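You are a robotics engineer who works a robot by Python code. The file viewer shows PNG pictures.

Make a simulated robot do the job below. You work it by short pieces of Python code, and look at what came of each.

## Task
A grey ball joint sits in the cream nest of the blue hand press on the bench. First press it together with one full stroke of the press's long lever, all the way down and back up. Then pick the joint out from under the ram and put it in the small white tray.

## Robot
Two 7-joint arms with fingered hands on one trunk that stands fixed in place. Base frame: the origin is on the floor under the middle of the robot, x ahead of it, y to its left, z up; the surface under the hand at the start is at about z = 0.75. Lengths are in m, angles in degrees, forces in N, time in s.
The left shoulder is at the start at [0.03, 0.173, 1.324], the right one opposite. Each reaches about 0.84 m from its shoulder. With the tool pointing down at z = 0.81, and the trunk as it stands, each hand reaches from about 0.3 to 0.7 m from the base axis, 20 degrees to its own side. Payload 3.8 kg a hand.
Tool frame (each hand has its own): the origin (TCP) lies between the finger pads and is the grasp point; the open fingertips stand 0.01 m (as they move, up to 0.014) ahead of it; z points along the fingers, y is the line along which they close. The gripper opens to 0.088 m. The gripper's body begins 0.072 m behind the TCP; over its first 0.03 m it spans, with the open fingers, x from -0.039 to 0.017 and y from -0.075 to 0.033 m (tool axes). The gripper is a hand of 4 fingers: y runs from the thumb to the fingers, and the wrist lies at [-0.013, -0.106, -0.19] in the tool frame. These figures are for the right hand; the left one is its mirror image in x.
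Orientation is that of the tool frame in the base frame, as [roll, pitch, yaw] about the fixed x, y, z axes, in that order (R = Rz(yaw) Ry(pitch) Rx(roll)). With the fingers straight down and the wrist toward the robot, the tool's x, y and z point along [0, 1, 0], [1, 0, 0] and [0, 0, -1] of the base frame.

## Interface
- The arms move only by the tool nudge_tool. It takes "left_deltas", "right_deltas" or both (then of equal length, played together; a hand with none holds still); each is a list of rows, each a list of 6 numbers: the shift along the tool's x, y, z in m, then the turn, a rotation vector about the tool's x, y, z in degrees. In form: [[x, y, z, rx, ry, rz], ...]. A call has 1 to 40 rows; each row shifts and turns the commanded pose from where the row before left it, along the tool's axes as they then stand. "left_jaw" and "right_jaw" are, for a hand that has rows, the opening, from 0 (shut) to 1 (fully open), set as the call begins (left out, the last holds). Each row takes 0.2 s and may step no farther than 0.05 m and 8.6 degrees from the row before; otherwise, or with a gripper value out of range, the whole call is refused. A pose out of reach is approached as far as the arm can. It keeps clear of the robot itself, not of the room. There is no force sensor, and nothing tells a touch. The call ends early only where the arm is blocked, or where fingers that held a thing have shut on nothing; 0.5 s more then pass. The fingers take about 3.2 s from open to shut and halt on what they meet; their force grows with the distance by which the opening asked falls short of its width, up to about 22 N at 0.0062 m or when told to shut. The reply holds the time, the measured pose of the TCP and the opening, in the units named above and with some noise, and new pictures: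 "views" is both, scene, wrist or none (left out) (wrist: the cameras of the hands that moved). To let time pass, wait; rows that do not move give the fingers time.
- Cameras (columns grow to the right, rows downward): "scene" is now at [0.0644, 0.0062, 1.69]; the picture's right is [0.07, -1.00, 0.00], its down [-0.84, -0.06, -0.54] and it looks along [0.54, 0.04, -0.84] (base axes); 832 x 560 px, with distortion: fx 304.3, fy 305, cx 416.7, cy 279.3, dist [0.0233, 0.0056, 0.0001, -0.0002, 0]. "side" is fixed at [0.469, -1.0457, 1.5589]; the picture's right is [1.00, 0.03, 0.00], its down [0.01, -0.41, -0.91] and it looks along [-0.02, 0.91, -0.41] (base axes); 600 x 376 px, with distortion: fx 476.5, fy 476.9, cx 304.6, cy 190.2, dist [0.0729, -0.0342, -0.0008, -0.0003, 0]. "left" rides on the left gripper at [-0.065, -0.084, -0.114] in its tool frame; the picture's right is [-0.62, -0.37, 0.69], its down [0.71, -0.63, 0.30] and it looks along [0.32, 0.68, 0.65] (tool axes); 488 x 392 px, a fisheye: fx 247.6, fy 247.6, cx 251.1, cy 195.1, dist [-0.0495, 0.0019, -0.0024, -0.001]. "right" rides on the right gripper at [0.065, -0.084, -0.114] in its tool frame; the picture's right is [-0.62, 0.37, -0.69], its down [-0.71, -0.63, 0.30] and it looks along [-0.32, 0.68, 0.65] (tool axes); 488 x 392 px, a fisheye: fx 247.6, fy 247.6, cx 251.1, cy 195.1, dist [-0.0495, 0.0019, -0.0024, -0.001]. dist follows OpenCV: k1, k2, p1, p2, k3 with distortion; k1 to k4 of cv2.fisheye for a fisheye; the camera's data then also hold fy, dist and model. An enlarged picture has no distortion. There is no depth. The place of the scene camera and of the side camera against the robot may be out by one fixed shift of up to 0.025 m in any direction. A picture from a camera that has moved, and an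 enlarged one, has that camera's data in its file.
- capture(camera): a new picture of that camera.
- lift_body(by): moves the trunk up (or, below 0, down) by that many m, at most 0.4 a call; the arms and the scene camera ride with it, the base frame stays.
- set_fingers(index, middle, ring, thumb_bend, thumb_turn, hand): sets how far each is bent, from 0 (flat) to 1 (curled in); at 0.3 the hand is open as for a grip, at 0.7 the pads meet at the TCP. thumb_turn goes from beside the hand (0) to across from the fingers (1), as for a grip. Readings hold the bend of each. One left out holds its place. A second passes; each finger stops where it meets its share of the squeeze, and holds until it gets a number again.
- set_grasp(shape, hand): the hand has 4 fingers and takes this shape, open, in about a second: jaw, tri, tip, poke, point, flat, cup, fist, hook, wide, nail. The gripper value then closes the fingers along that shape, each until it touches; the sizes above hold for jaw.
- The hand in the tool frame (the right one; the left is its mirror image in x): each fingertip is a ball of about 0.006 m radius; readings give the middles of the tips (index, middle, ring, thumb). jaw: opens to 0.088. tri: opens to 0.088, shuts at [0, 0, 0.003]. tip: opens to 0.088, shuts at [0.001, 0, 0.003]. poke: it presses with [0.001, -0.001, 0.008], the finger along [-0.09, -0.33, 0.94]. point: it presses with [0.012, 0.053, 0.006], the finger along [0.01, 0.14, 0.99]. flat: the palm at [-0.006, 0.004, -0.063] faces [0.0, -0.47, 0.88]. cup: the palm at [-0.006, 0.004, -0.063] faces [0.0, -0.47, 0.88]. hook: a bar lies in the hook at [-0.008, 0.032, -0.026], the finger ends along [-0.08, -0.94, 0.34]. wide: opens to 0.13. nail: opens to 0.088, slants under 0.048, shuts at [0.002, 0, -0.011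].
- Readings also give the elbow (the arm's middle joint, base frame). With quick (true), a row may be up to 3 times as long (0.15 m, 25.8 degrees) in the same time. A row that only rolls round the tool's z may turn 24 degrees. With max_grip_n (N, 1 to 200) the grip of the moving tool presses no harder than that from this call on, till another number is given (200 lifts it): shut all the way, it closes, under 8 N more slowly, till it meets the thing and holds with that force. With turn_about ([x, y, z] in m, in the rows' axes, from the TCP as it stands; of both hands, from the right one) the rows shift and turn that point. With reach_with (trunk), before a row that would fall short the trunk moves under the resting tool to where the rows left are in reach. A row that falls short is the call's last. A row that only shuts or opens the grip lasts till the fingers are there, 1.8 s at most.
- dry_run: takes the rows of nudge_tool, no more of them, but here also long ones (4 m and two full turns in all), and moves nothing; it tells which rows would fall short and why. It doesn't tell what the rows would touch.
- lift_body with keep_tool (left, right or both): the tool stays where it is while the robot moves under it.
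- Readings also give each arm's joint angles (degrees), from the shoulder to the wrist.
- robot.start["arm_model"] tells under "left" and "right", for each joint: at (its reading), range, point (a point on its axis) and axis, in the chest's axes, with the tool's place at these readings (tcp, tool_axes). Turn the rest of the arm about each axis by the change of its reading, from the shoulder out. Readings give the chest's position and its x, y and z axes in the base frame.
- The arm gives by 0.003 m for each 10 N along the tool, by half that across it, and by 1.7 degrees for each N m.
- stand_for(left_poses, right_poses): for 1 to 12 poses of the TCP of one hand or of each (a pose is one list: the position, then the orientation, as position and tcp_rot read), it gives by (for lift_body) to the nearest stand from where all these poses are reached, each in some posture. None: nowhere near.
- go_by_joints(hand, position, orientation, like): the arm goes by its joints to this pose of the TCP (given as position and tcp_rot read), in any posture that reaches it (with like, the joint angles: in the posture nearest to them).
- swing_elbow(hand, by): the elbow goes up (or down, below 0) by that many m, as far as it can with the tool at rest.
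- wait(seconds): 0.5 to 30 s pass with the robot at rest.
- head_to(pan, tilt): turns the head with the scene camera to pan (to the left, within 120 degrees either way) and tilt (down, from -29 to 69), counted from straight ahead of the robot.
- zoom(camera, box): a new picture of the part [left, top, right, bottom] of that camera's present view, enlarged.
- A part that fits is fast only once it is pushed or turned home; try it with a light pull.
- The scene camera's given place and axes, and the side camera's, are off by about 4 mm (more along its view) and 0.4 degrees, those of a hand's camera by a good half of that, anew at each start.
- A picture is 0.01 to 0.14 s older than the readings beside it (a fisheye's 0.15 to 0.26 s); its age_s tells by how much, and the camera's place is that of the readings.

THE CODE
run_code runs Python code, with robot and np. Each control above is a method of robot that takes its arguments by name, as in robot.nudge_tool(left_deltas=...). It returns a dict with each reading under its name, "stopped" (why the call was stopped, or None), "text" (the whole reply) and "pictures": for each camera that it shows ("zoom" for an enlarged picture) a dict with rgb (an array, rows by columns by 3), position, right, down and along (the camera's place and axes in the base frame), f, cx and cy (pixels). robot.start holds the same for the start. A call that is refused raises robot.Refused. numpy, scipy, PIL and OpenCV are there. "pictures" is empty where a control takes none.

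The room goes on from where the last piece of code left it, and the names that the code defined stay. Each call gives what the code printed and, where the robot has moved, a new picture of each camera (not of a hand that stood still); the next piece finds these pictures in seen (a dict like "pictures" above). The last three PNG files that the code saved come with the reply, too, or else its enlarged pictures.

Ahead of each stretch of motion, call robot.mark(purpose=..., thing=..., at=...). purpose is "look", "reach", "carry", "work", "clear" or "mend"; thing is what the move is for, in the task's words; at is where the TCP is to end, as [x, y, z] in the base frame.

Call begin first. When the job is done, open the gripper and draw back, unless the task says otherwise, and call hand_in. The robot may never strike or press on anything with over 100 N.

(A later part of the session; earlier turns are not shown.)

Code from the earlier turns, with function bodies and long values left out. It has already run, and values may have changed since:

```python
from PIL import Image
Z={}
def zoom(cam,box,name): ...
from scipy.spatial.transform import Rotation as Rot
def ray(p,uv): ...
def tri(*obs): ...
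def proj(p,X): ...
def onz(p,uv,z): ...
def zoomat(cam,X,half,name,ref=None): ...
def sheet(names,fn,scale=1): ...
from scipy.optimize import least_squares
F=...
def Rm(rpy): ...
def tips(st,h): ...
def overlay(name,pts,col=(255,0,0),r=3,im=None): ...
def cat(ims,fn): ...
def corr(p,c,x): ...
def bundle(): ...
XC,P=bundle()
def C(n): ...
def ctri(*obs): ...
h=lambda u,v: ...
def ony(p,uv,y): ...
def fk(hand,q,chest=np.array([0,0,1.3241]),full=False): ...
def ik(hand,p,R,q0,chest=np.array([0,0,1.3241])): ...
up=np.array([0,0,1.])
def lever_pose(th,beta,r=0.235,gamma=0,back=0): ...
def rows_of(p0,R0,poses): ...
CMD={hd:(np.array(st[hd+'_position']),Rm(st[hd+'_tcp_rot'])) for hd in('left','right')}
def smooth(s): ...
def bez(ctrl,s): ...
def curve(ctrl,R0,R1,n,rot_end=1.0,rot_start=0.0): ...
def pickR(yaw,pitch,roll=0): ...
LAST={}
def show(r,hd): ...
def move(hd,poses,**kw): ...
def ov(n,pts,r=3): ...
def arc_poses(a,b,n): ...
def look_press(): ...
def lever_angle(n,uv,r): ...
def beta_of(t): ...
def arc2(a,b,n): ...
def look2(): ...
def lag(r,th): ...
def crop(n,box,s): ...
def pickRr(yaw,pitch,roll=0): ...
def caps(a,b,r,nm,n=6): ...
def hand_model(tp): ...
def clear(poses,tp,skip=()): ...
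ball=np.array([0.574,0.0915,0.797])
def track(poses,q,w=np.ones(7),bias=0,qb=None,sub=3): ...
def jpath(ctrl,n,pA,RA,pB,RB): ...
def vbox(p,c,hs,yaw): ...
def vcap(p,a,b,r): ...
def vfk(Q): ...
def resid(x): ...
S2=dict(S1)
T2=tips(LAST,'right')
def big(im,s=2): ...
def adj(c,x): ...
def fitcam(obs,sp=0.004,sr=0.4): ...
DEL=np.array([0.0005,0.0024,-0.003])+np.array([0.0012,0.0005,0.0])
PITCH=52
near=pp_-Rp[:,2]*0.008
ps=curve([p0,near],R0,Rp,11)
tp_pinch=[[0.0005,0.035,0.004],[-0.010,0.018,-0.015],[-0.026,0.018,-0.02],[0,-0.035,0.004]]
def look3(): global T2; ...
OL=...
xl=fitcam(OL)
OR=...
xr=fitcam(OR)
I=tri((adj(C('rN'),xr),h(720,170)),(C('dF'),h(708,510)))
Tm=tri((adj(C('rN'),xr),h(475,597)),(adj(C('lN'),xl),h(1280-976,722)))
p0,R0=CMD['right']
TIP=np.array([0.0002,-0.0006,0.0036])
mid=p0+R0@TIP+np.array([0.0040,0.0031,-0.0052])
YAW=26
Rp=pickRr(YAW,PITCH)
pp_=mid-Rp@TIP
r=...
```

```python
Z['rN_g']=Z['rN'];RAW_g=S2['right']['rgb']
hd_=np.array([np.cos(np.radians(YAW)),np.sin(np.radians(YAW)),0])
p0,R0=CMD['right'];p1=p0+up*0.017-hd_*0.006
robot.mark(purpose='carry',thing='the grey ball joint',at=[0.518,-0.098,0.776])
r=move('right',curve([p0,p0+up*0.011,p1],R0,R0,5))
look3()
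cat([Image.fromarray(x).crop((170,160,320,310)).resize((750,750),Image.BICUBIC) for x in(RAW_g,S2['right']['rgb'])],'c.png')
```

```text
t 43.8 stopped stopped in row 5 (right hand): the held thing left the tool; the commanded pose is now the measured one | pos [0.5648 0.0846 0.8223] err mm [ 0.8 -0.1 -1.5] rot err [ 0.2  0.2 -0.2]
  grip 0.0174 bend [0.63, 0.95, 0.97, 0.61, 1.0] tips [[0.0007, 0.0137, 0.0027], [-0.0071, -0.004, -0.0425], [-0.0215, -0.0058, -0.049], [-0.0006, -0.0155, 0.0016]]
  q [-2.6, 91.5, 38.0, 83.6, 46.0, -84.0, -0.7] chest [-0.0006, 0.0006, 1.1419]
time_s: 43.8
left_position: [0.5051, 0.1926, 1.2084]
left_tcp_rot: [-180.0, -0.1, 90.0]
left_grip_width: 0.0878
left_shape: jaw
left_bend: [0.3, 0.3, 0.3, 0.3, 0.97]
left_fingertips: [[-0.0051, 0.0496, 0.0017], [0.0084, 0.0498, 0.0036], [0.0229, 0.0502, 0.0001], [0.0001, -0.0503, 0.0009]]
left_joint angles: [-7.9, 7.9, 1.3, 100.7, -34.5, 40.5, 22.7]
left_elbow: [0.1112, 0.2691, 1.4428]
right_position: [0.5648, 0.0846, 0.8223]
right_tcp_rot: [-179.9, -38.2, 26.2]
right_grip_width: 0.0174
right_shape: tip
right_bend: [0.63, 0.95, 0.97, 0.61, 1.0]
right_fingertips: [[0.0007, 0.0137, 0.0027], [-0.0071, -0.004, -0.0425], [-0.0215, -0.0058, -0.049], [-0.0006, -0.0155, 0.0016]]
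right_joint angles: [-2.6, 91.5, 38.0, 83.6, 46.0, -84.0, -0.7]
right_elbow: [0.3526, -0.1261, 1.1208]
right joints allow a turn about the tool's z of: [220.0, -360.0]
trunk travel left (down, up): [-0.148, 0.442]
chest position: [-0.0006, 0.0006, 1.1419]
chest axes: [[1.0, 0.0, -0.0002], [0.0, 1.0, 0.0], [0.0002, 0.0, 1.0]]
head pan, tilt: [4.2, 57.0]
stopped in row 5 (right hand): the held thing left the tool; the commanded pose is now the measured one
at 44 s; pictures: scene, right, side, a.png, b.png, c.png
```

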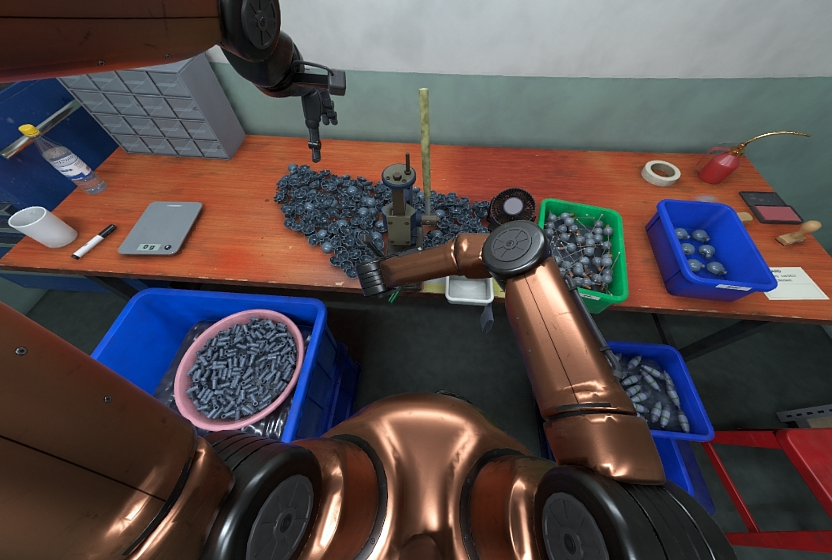

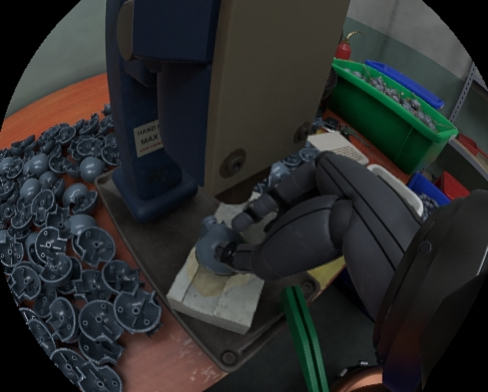

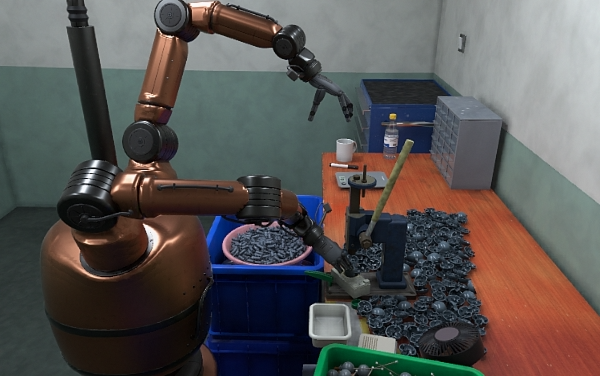

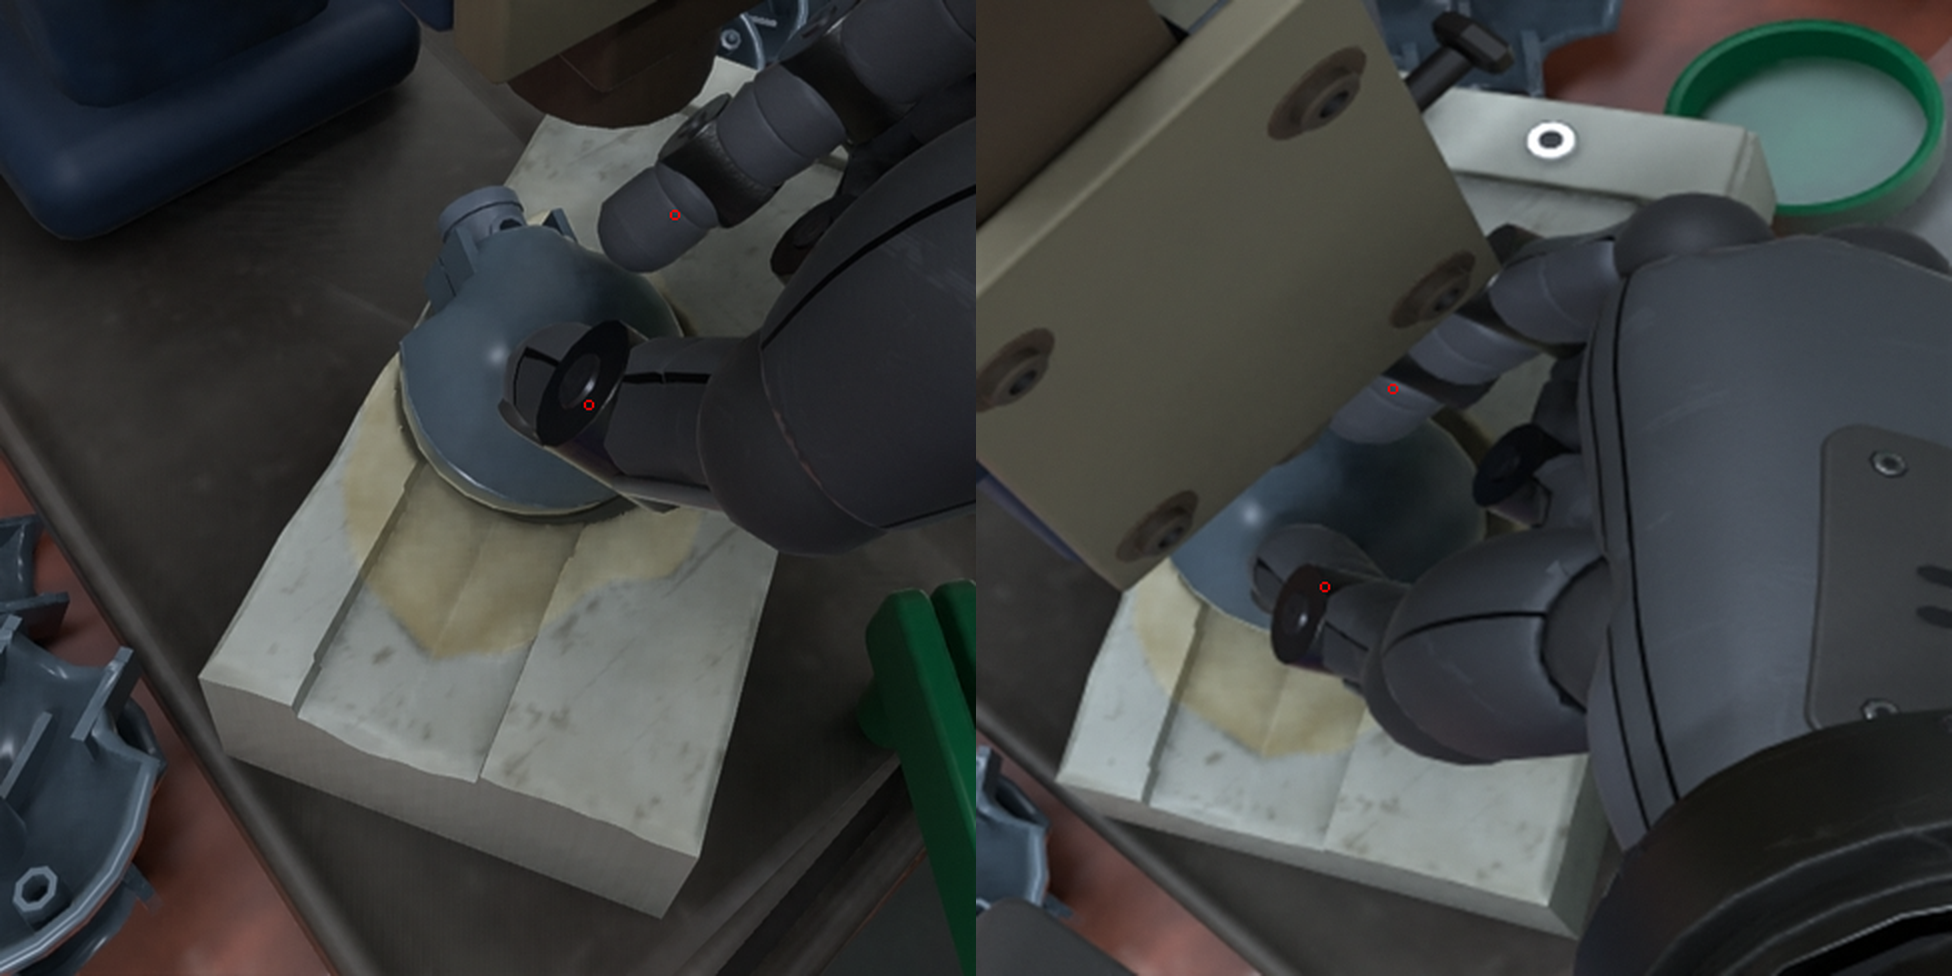

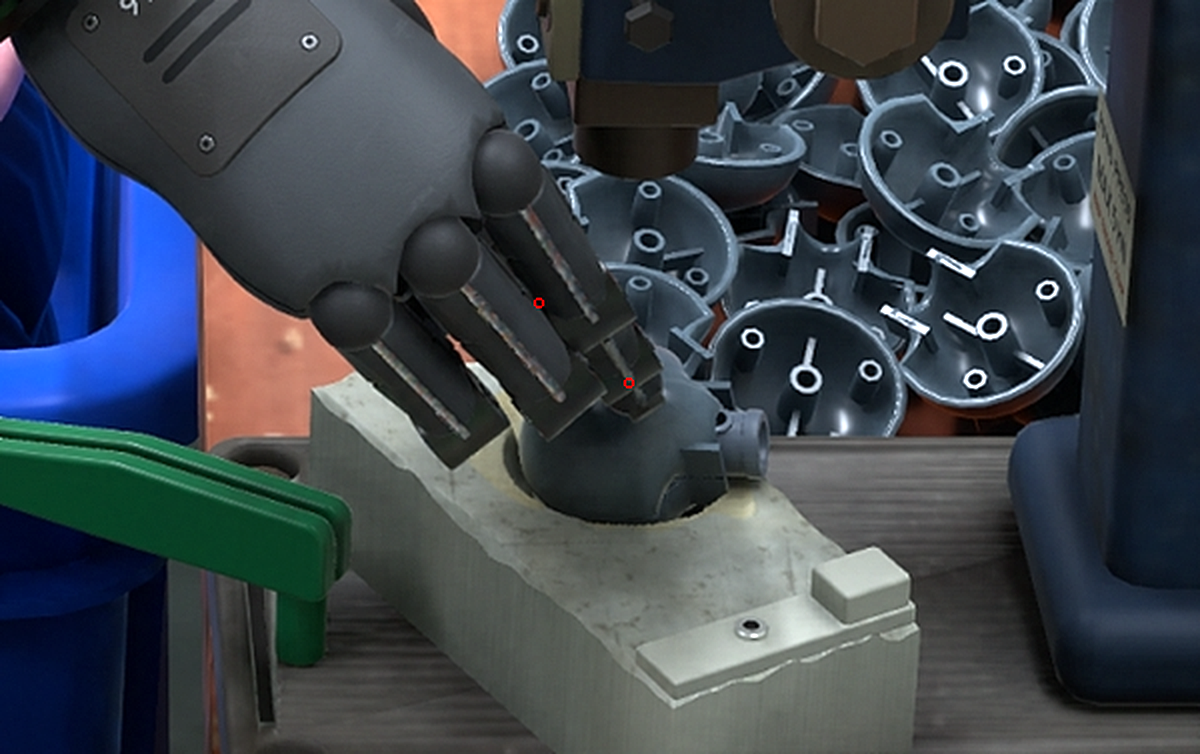

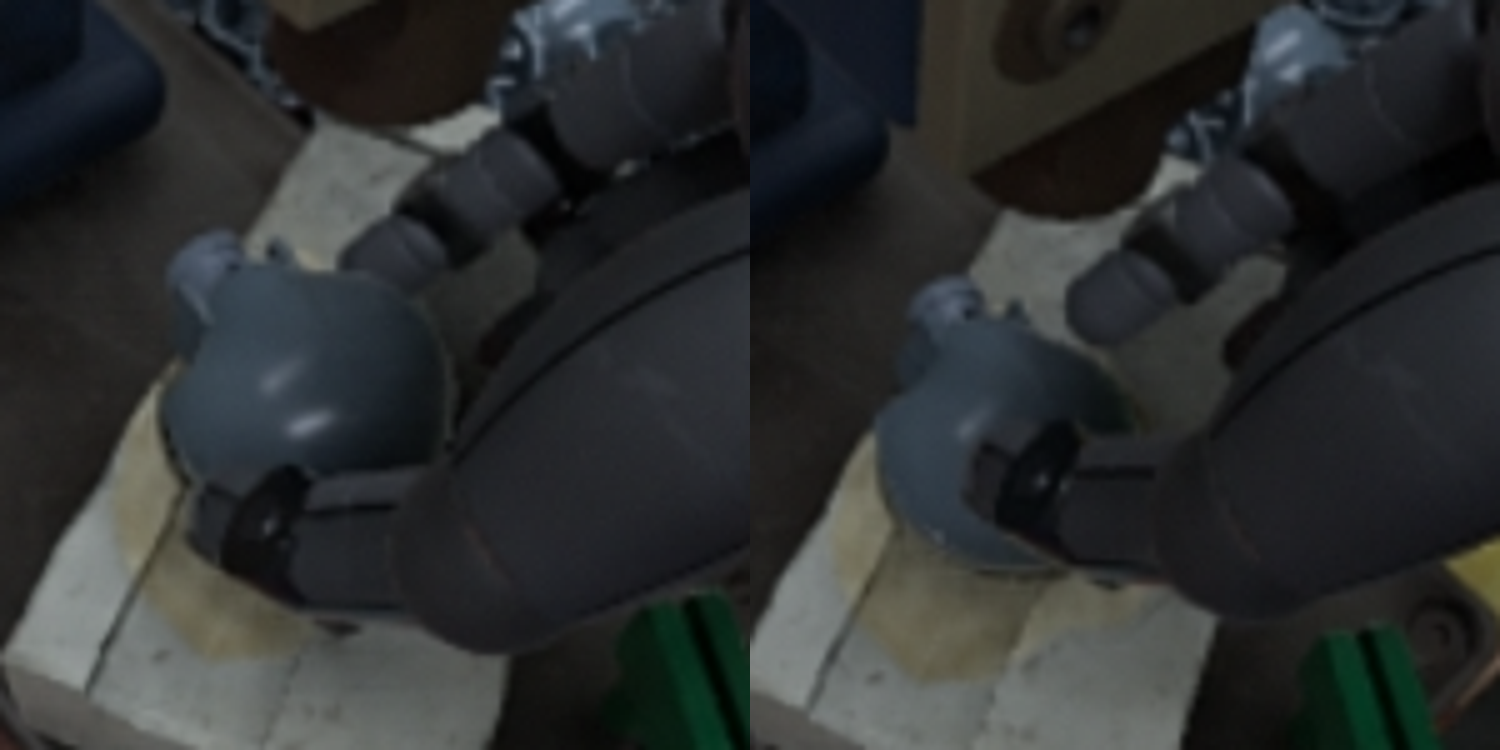

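```python
CMD['right']=(np.array(LAST['right_position']),Rm(LAST['right_tcp_rot']))
S2['right']=robot.capture(camera='right')['pictures']['right'];S2['scene']=seen['scene']
off=np.array([0,0.004,-0.003])
for k in('FL','FR','p2','p3','nFL','nBL'): zoomat('right',P[k]-off,20,'r'+k,S2)
sheet(['rFL','rFR','rp2','rp3'],'a.png')
zoomat('right',ball-off,45,'rBall',S2);zoomat('left',[0.572,0.088,0.805],14,'lBall',S2);zoomat('side',[0.574,0.08,0.812],12,'dBall',S2)
br=lambda im,g=1.6: im.point(lambda v:min(255,int(v*g)))
cat([br(big(Image.fromarray(Z['rBall']['rgb']))),br(big(Image.fromarray(Z['lBall']['rgb'])))],'b.png')
cat([br(big(Image.fromarray(Z['dBall']['rgb'])))],'c.png')
print(Z['rBall']['f'],Z['lBall']['f'],Z['dBall']['f'])
```

```text
1202.0 1820.5 7362.0
at 44 s; pictures: a.png, b.png, c.png
```

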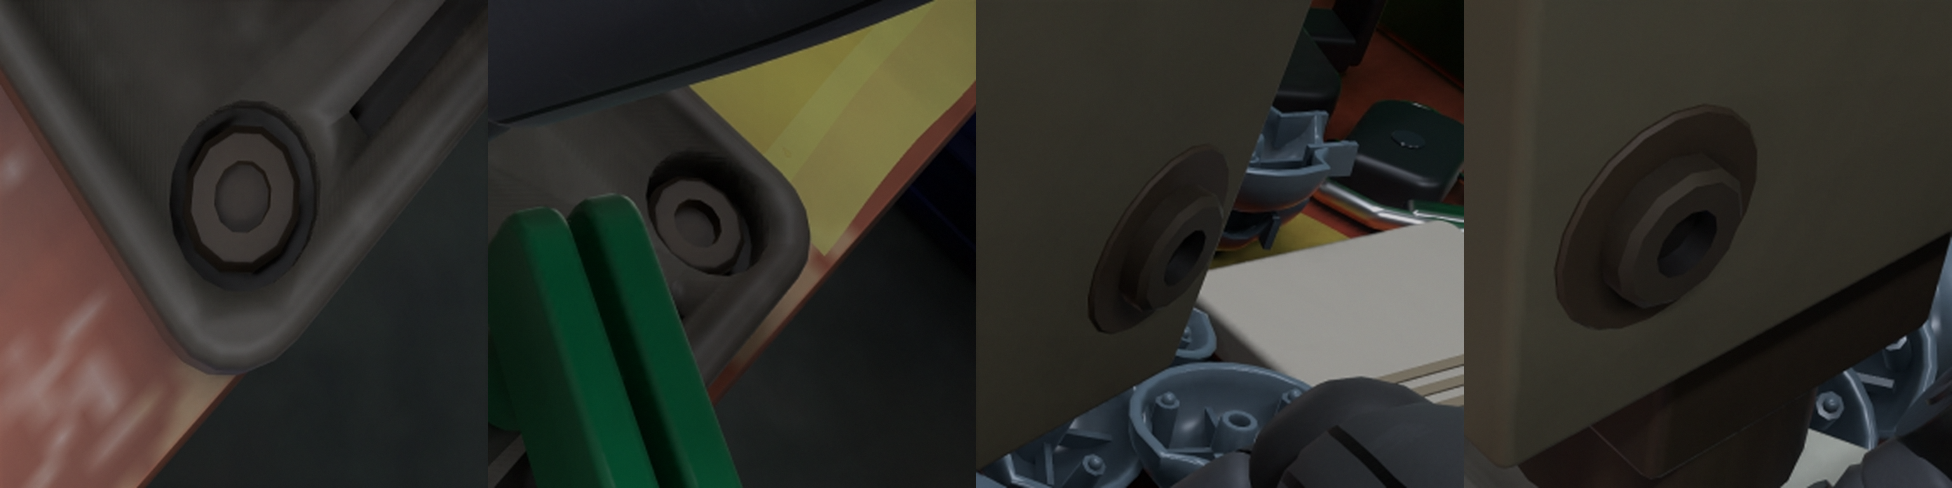

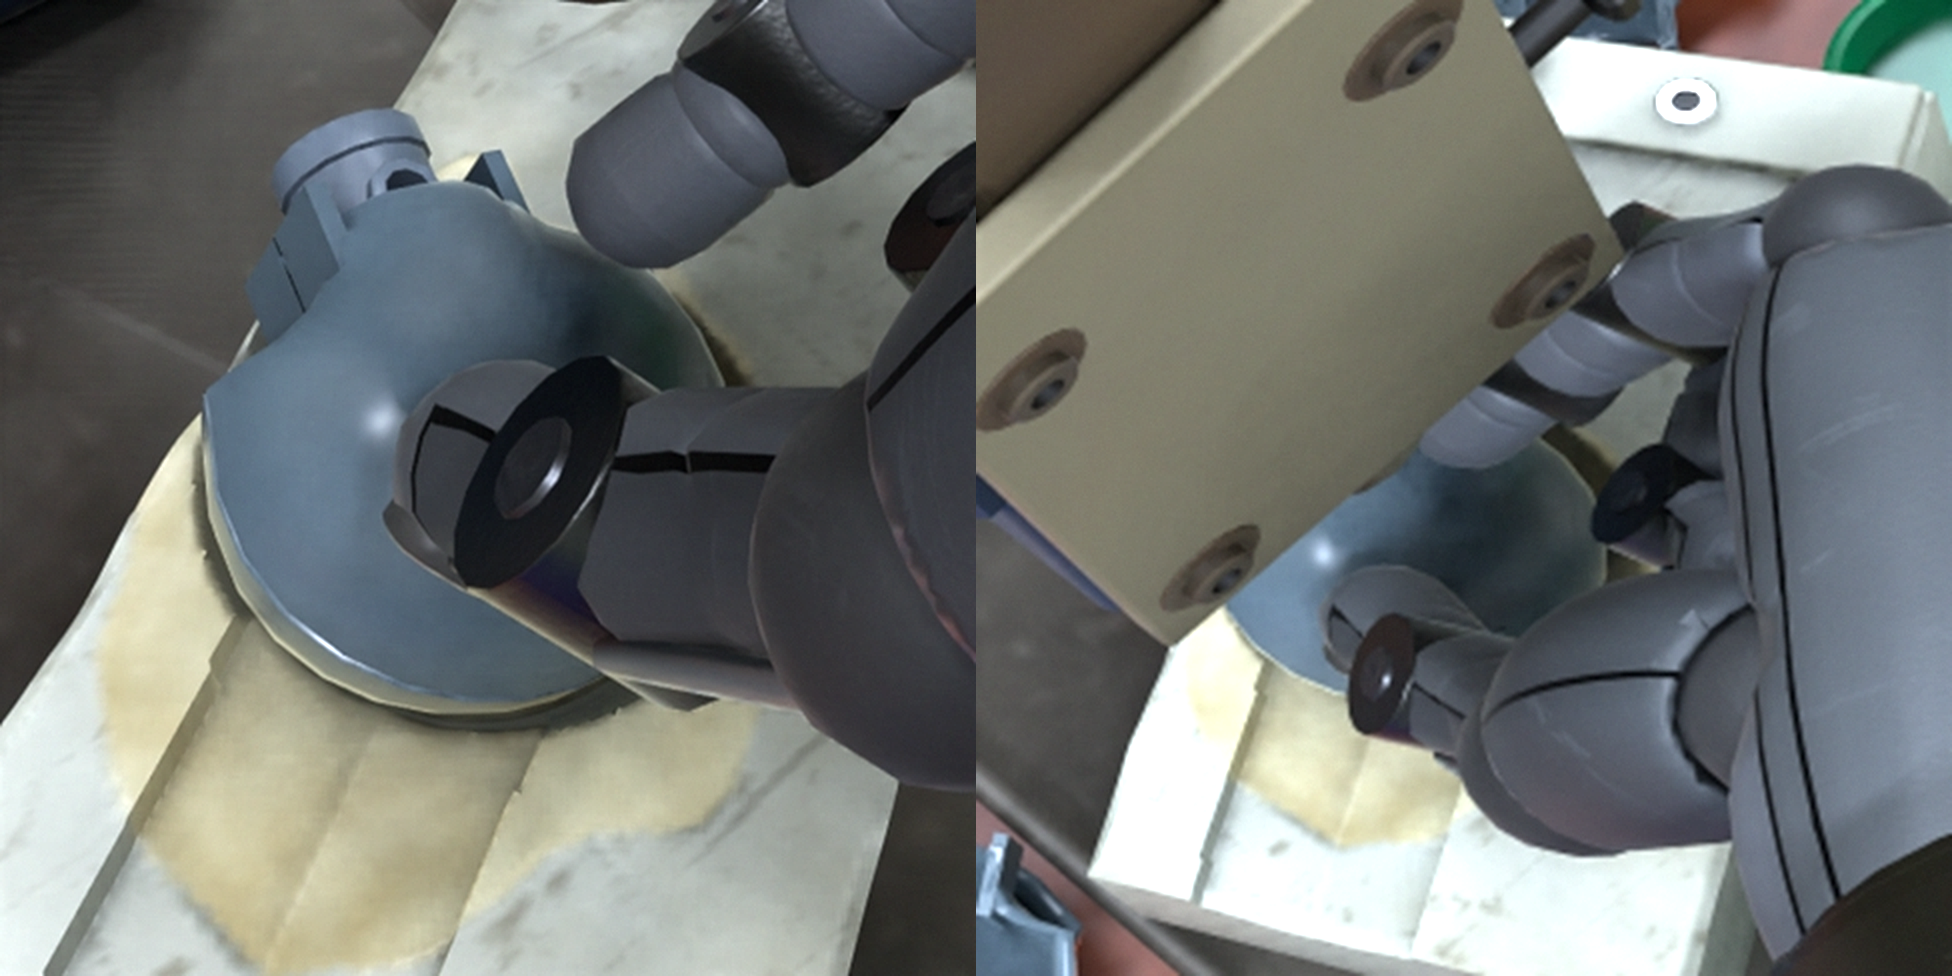

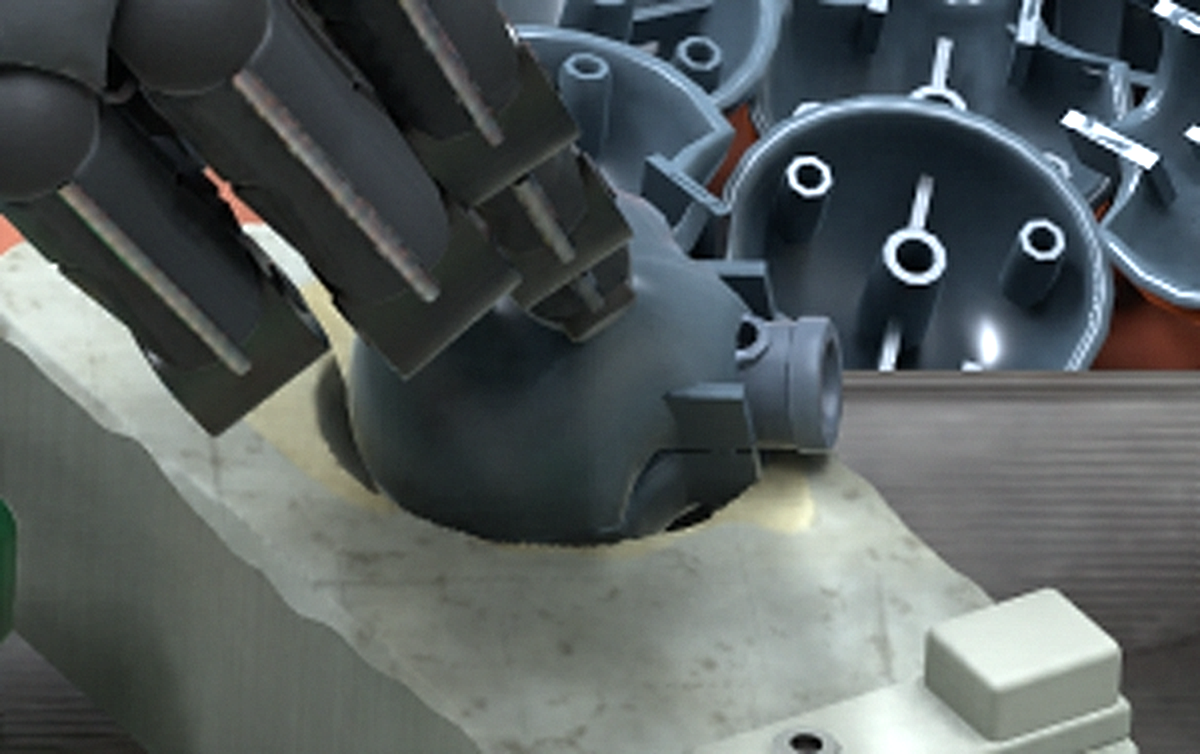

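```python
rr=robot.capture(camera='right');print([k for k in rr]);print(rr['text'][:1500])
G2={
'FL':[('rFL',(243,197))]+F['FL'][:2],
'FR':[('rFR',(209,223))]+F['FR'][:2],
'p1':[('lBall',h(452,58))]+[o for o in F['p1'] if o[0][0] in 'sd'],
'p2':[('rp2',(209,257)),('lBall',h(582,293)),('sN3',(479,97))]+[o for o in F['p2'] if o[0][0] in 'd'],
'p3':[('rp3',(223,244)),('lBall',h(250,580)),('sN3',(283,90))]+[o for o in F['p3'] if o[0][0] in 'd'],
'nestscrew':[('lBall',h(710,101)),('sN3',(676,262)),('dN3',(365.5,310.5)),('s2',(466,217))],
'nBL':[('rN',h(201,679)),('lBall',h(114,875)),('sN3',(178,333)),('dN',h(580,343))],
'nFL':[('rN',h(699,857)),('lN',h(575,903)),('sN3',(290,522)),('dN3',(176,206.5))],
'gB':[('rN',h(293,707)),('lBall',h(218,898)),('sN3',(198,366)),('dN',h(538,353))],
'gBlow':[('rN',h(299,717)),('sN3',(202,374)),('dN',h(538,366))],
'gF':[('rN',h(482,776)),('sN3',(243,441)),('dN',h(457,385))],
'index':[('rBall',h(642,195)),('lBall',h(490,424))],
'thumb':[('rBall',h(497,460)),('lBall',h(402,620))],
'earR':[('rBall',h(500,151)),('dBall',h(742,383))],
'earL':[('rBall',h(322,178)),('dBall',h(765,262))],
'tj':[('rBall',h(534,467)),('lBall',h(400,680))],
}
def grp(n): return {'r':0,'l':1,'d':2}.get(n[0],3 if n=='sN3' else 4)
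keys=list(G2)
def res(x):
    r=[]
    for g,(sp,sr) in enumerate([(0.004,0.4),(0.004,0.4),(0.0003,0.02),(0.001,0.05),(0.0003,0.02)]):
        r+=list(x[6*g:6*g+3]/sp)+list(x[6*g+3:6*g+6]/np.radians(sr))
    for j,k in enumerate(keys):
        for n,uv in G2[k]:
            g=grp(n);o,d=ray(adj(C(n),x[6*g:6*g+6]),uv);r+=list(np.cross(x[30+3*j:33+3*j]-o,d)/0.0004)
    return np.array(r)
x0=np.concatenate([np.zeros(30)]+[ctri(*G2[k])[0] for k in keys])
s=least_squares(res,x0,x_scale=0.001,loss='soft_l1');X2=s.x
def C2(n): g=grp(n);return adj(C(n),X2[6*g:6*g+6])
for g in range(5):print((X2[6*g:6*g+3]*1000).round(1),np.degrees(X2[6*g+3:6*g+6]).round(2))
P2={}
for k in keys: P2[k]=tri(*[(C2(n),uv) for n,uv in G2[k]]);print(k,P2[k])
print('read',T2[[0,3]].round(4))
# cup rim: a level circle
rim=[('dBall',h(*p)) for p in[(316,400),(335,455),(378,494),(470,535),(550,547),(640,538),(720,512)]]+[('rBall',h(*p)) for p in[(193,490),(205,560),(235,618),(545,730),(620,712),(680,285),(748,375)]]+[('sN3',p) for p in[(509,325),(490,368),(450,393),(410,399),(375,392)]]
def fr(x): return [np.linalg.norm((lambda o,d:(o+d*(x[2]-o[2])/d[2]))(*ray(C2(n),uv))[:2]-x[:2])-x[3] for n,uv in rim]
s=least_squares(fr,[0.574,0.091,0.792,0.02],x_scale=0.001);print('rim',s.x.round(4),(s.fun*1000).round(1))
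def silfit(obs,x0,fixed=None):
    def f(x):
        R=Rot.from_euler('xyz',x[3:6],degrees=True).as_matrix();ax_=fixed if fixed is not None else x[6:9];r=[]
        for n,uv in obs:
            o,d=ray(C2(n),uv);o=R.T@(o-x[:3])/ax_;d=R.T@d/ax_;d/=np.linalg.norm(d)
            r.append((np.linalg.norm(np.cross(o,d))-1)*18)
        return np.array(r+list((x[3:6]-np.array(x0[3:6]))*0.1))
    s=least_squares(f,x0,x_scale=[1e-3]*3+[1]*3+[1e-3]*(len(x0)-6));print(s.x.round(4),s.fun.round(1));return s.x
c5=lambda u,v:(250+u/5,170+v/5)
old=[('dN',c5(*p)) for p in[(82,310),(100,215),(160,135),(230,102),(300,93),(370,103),(100,385),(150,440)]]+[('sN3',p) for p in[(329,312),(335,280),(340,348),(370,380),(412,392),(460,381),(492,350),(503,315),(497,285)]]+[('lF',p) for p in[(145,186),(168,200),(175,222),(165,243),(140,257),(110,254),(90,240)]][:0]
eo=silfit(old,[0.574,0.091,0.796,0,0,0,0.0185,0.0195,0.017])
new=[('dBall',h(*p)) for p in[(351,380),(354,430),(378,490)]]+[('rBall',h(*p)) for p in[(203,450),(215,540),(255,620),(320,675),(400,708),(480,717),(570,702),(650,272),(700,335),(722,385)]]+[('lBall',h(*p)) for p in[(252,612),(290,657),(350,688),(575,447),(615,500),(630,560)]]
en=silfit(new,[0.574,0.091,0.796,18,0,-8],eo[6:9])
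```

```text
['stopped', 'text', 'taken', 'pictures']
taken
[ 0.6  2.9 -1.3] [-0.07  0.   -0.35]
[2.3 2.2 0.2] [ 0.16  0.15 -0.26]
[-0. -0.  0.] [0.   0.   0.01]
[-0.1  0.1 -0.2] [0.   0.02 0.  ]
[ 0. -0. -0.] [-0. -0. -0.]
FL (array([0.5118, 0.135 , 0.7602]), [0.0001, 0.0008, 0.0007])
FR (array([0.5146, 0.0435, 0.7602]), [0.0003, 0.0003, 0.0004])
p1 (array([0.5544, 0.0726, 0.9681]), [0.0003, 0.0005, 0.0002])
p2 (array([0.5543, 0.0728, 0.8987]), [0.0001, 0.0002, 0.0002, 0.0])
p3 (array([0.5532, 0.112 , 0.8984]), [0.0001, 0.0001, 0.0001, 0.0])
nestscrew (array([0.5928, 0.0347, 0.7968]), [0.0002, 0.0004, 0.0003, 0.0004])
nBL (array([0.5691, 0.1452, 0.7905]), [0.0002, 0.0001, 0.0002, 0.0001])
nFL (array([0.5193, 0.1138, 0.7922]), [0.0002, 0.0001, 0.0002, 0.0002])
gB (array([0.5597, 0.1391, 0.7917]), [0.0001, 0.0001, 0.0003, 0.0001])
gBlow (array([0.5597, 0.1387, 0.7886]), [0.0003, 0.0001, 0.0002])
gF (array([0.5413, 0.1269, 0.7908]), [0.0003, 0.0003, 0.0006])
index (array([0.5749, 0.0796, 0.8162]), [0.0001, 0.0001])
thumb (array([0.563 , 0.1022, 0.8208]), [0.0002, 0.0002])
earR (array([0.5899, 0.0792, 0.8048]), [0.0, 0.0])
earL (array([0.593 , 0.0932, 0.8086]), [0.0002, 0.0002])
tj (array([0.554 , 0.1082, 0.8383]), [0.0001, 0.0001])
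read [[0.5729 0.0733 0.8206]
 [0.5584 0.0987 0.8207]]
rim [0.5742 0.0912 0.7934 0.0212] [ 0.3  0.4  0.4  0.5  0.4 -0.3 -0.3  0.   0.1  0.2 -0.4 -0.1  0.6  0.1
 -0.8 -0.6 -0.5 -0.2 -0.1]
[ 0.5749  0.0917  0.7965  1.2858  0.1312 -0.1856  0.0191  0.0194  0.0156] [-0.1 -0.2  0.2  0.1 -0.1 -0.1  0.3 -0.1  0.   0.2 -0.3  0.   0.   0.
 -0.   0.1 -0.1  0.1  0.  -0. ]
[ 0.5744  0.093   0.7965 15.7153 -2.6979 -8.7668] [-0.4  0.1  0.6 -0.3 -0.1  0.2  0.1 -0.1 -0.1  0.   0.3  0.2  0.2  0.1
  0.3 -0.  -0.2 -0.4 -0.2 -0.2 -0.3 -0.1]
at 44 s; pictures: none, as the robot has not moved
```

```python
YAW,PITCH=26,54
Rp=pickRr(YAW,PITCH,-2.5)
print('thumb lower by',(Rp@np.array([0,0.05,0]))[2])
assert (Rp@np.array([0,0.05,0]))[2]>0
ball=en[:3].copy();DM=np.array([0.0013,0.003,-0.0025])   # model = reading + DM
TIP=np.array([0.0003,-0.0008,0.003])
tgt=np.array([ball[0],ball[1],0.7995])+hd_*0.0003-DM-Rp@TIP
print(tgt,'previous measured [0.5704 0.089 0.8066]')
print(clear([(tgt+DM,Rp),(tgt+DM+up*0.014-hd_*0.003,Rp)],[[0.0005,0.03,0.003],[-0.010,0.018,-0.015],[-0.026,0.018,-0.02],[0,-0.03,0.003]]))
robot.mark(purpose='mend',thing='the grey ball joint',at=[float(v) for v in tgt])
r=move('right',[CMD['right']],right_jaw=0.56)
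err=np.array(r['right_position'])-CMD['right'][0]
p0,R0=CMD['right']
r=move('right',curve([p0,tgt-err],R0,Rp,6))
look3();print(T2.round(4))
```

```text
thumb lower by 0.001281941630368857
[0.57196837 0.08849097 0.80427139] previous measured [0.5704 0.089 0.8066]
{'nest': (-0.0001, 'thumb', 0), 'head': (0.003, 'palm', 1), 'ram': (0.0136, 'index', 1), 'nestblock': (0.0155, 'index', 0), 'bench': (0.0161, 'thumb', 0), 'green': (0.0187, 'ring', 0), 'bolt': (0.0204, 'palm', 1), 'headtop': (0.0289, 'cam', 0)}
t 45.2 stopped None | pos [0.5652 0.0847 0.8219] err mm [ 0.4  0.1 -0.4] rot err [0. 0. 0.]
  grip 0.0478 bend [0.48, 0.93, 0.95, 0.49, 1.0] tips [[-0.0005, 0.0303, 0.0019], [-0.0075, -0.0027, -0.0403], [-0.0205, -0.0065, -0.0459], [0.0003, -0.031, 0.0025]]
  q [-2.6, 91.6, 37.9, 83.4, 46.0, -84.0, -0.7] chest [-0.0006, 0.0007, 1.1419]
t 46.6 stopped None | pos [0.5721 0.0888 0.8058] err mm [0.5 0.4 1.1] rot err [-0.1  0.3 -0.1]
  grip 0.0474 bend [0.48, 0.93, 0.95, 0.49, 1.0] tips [[-0.0005, 0.0303, 0.0019], [-0.0075, -0.0027, -0.0403], [-0.0205, -0.0065, -0.0459], [0.0003, -0.031, 0.0025]]
  q [-4.0, 93.8, 36.5, 78.8, 46.2, -81.7, -4.3] chest [-0.0007, 0.0007, 1.1419]
[[0.587  0.0624 0.8048]
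 [0.5441 0.0778 0.8337]
 [0.5301 0.0746 0.8305]
 [0.5591 0.1169 0.8031]]
at 47 s; pictures: scene, right, side, a.png, b.png, c.png
```

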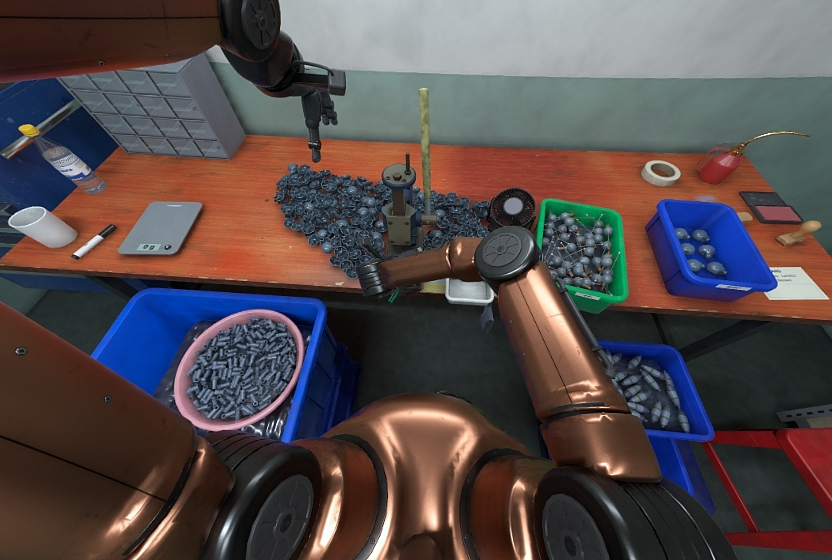

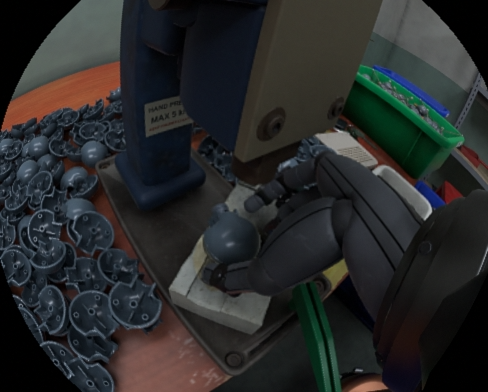

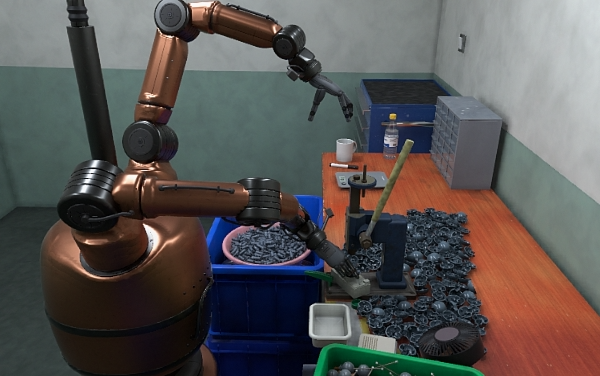

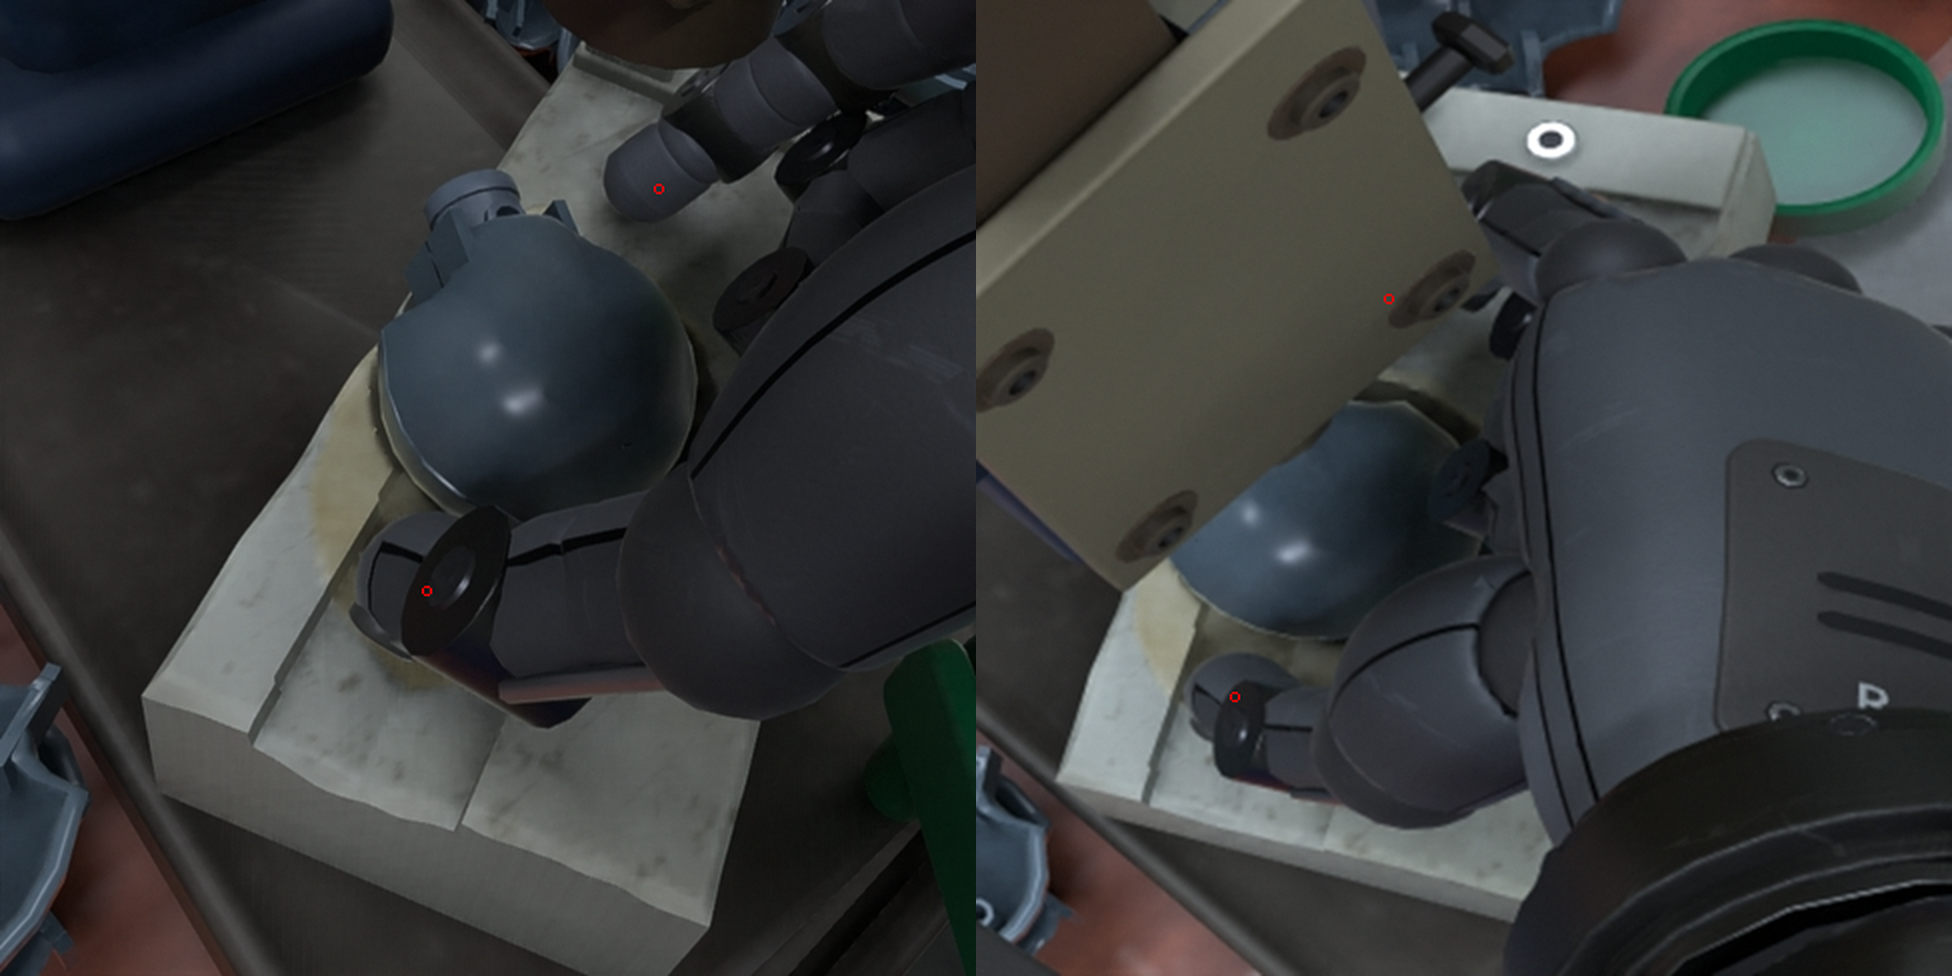

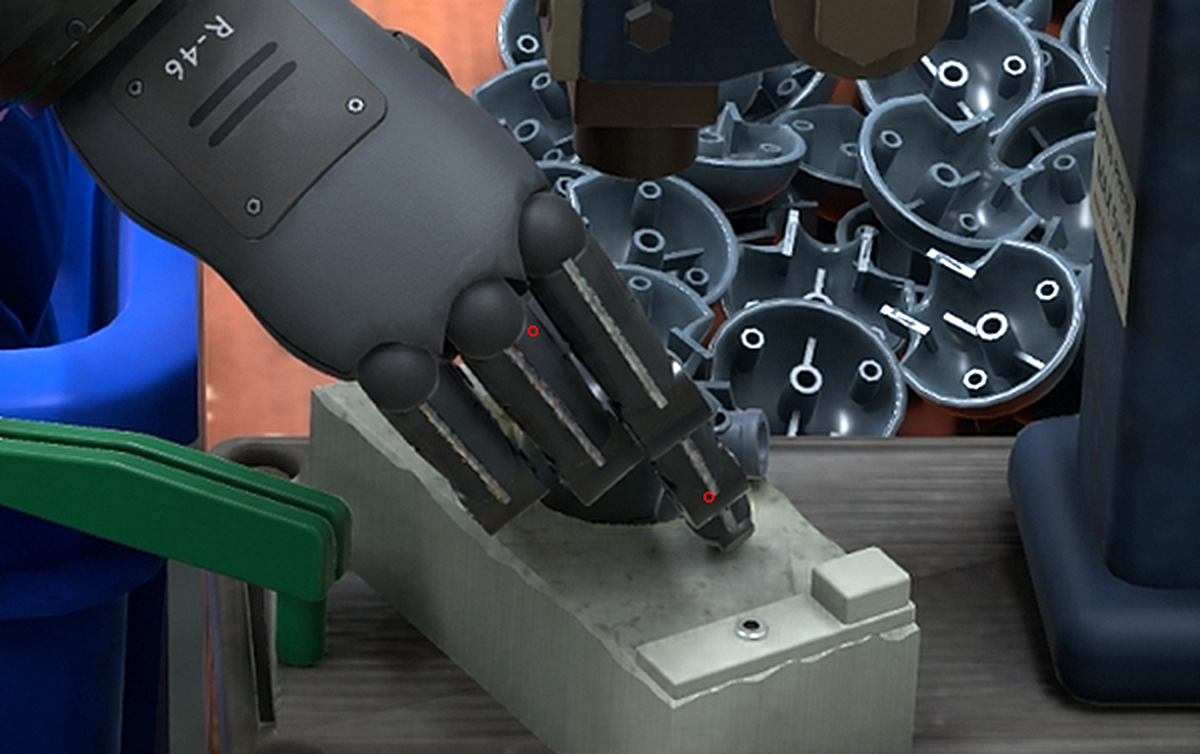

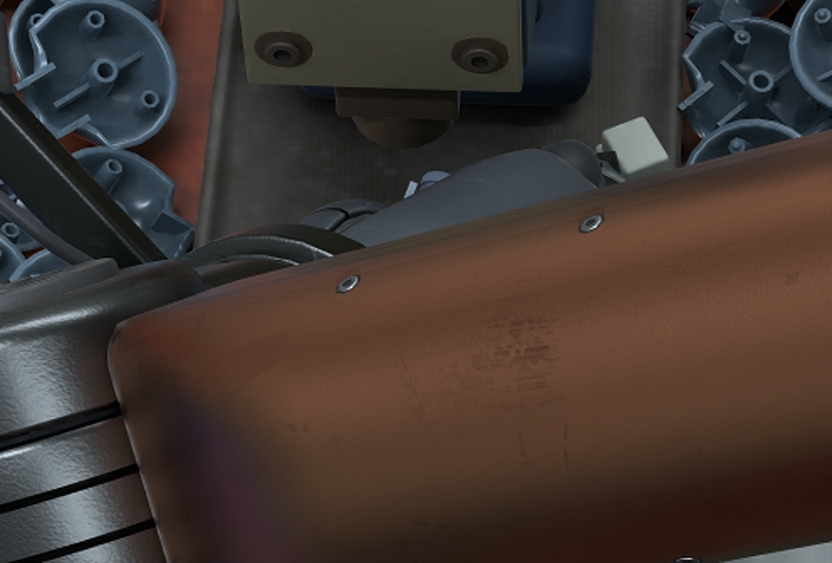

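```python
for k in('FL','FR','p2','p3'): zoomat('right',P[k]-off,20,'r'+k,S2)
sheet(['rFL','rFR','rp2','rp3'],'a.png')
zoomat('right',T2[0],25,'rI',S2);zoomat('right',T2[3],30,'rT',S2);zoomat('side',[0.572,0.058,0.812],12,'dI',S2)
cat([br(big(Image.fromarray(Z['rI']['rgb']))),br(big(Image.fromarray(Z['rT']['rgb'])))],'b.png')
cat([br(big(Image.fromarray(Z['dI']['rgb'])),1.9)],'c.png')
```

```text
at 47 s; pictures: a.png, b.png, c.png
```

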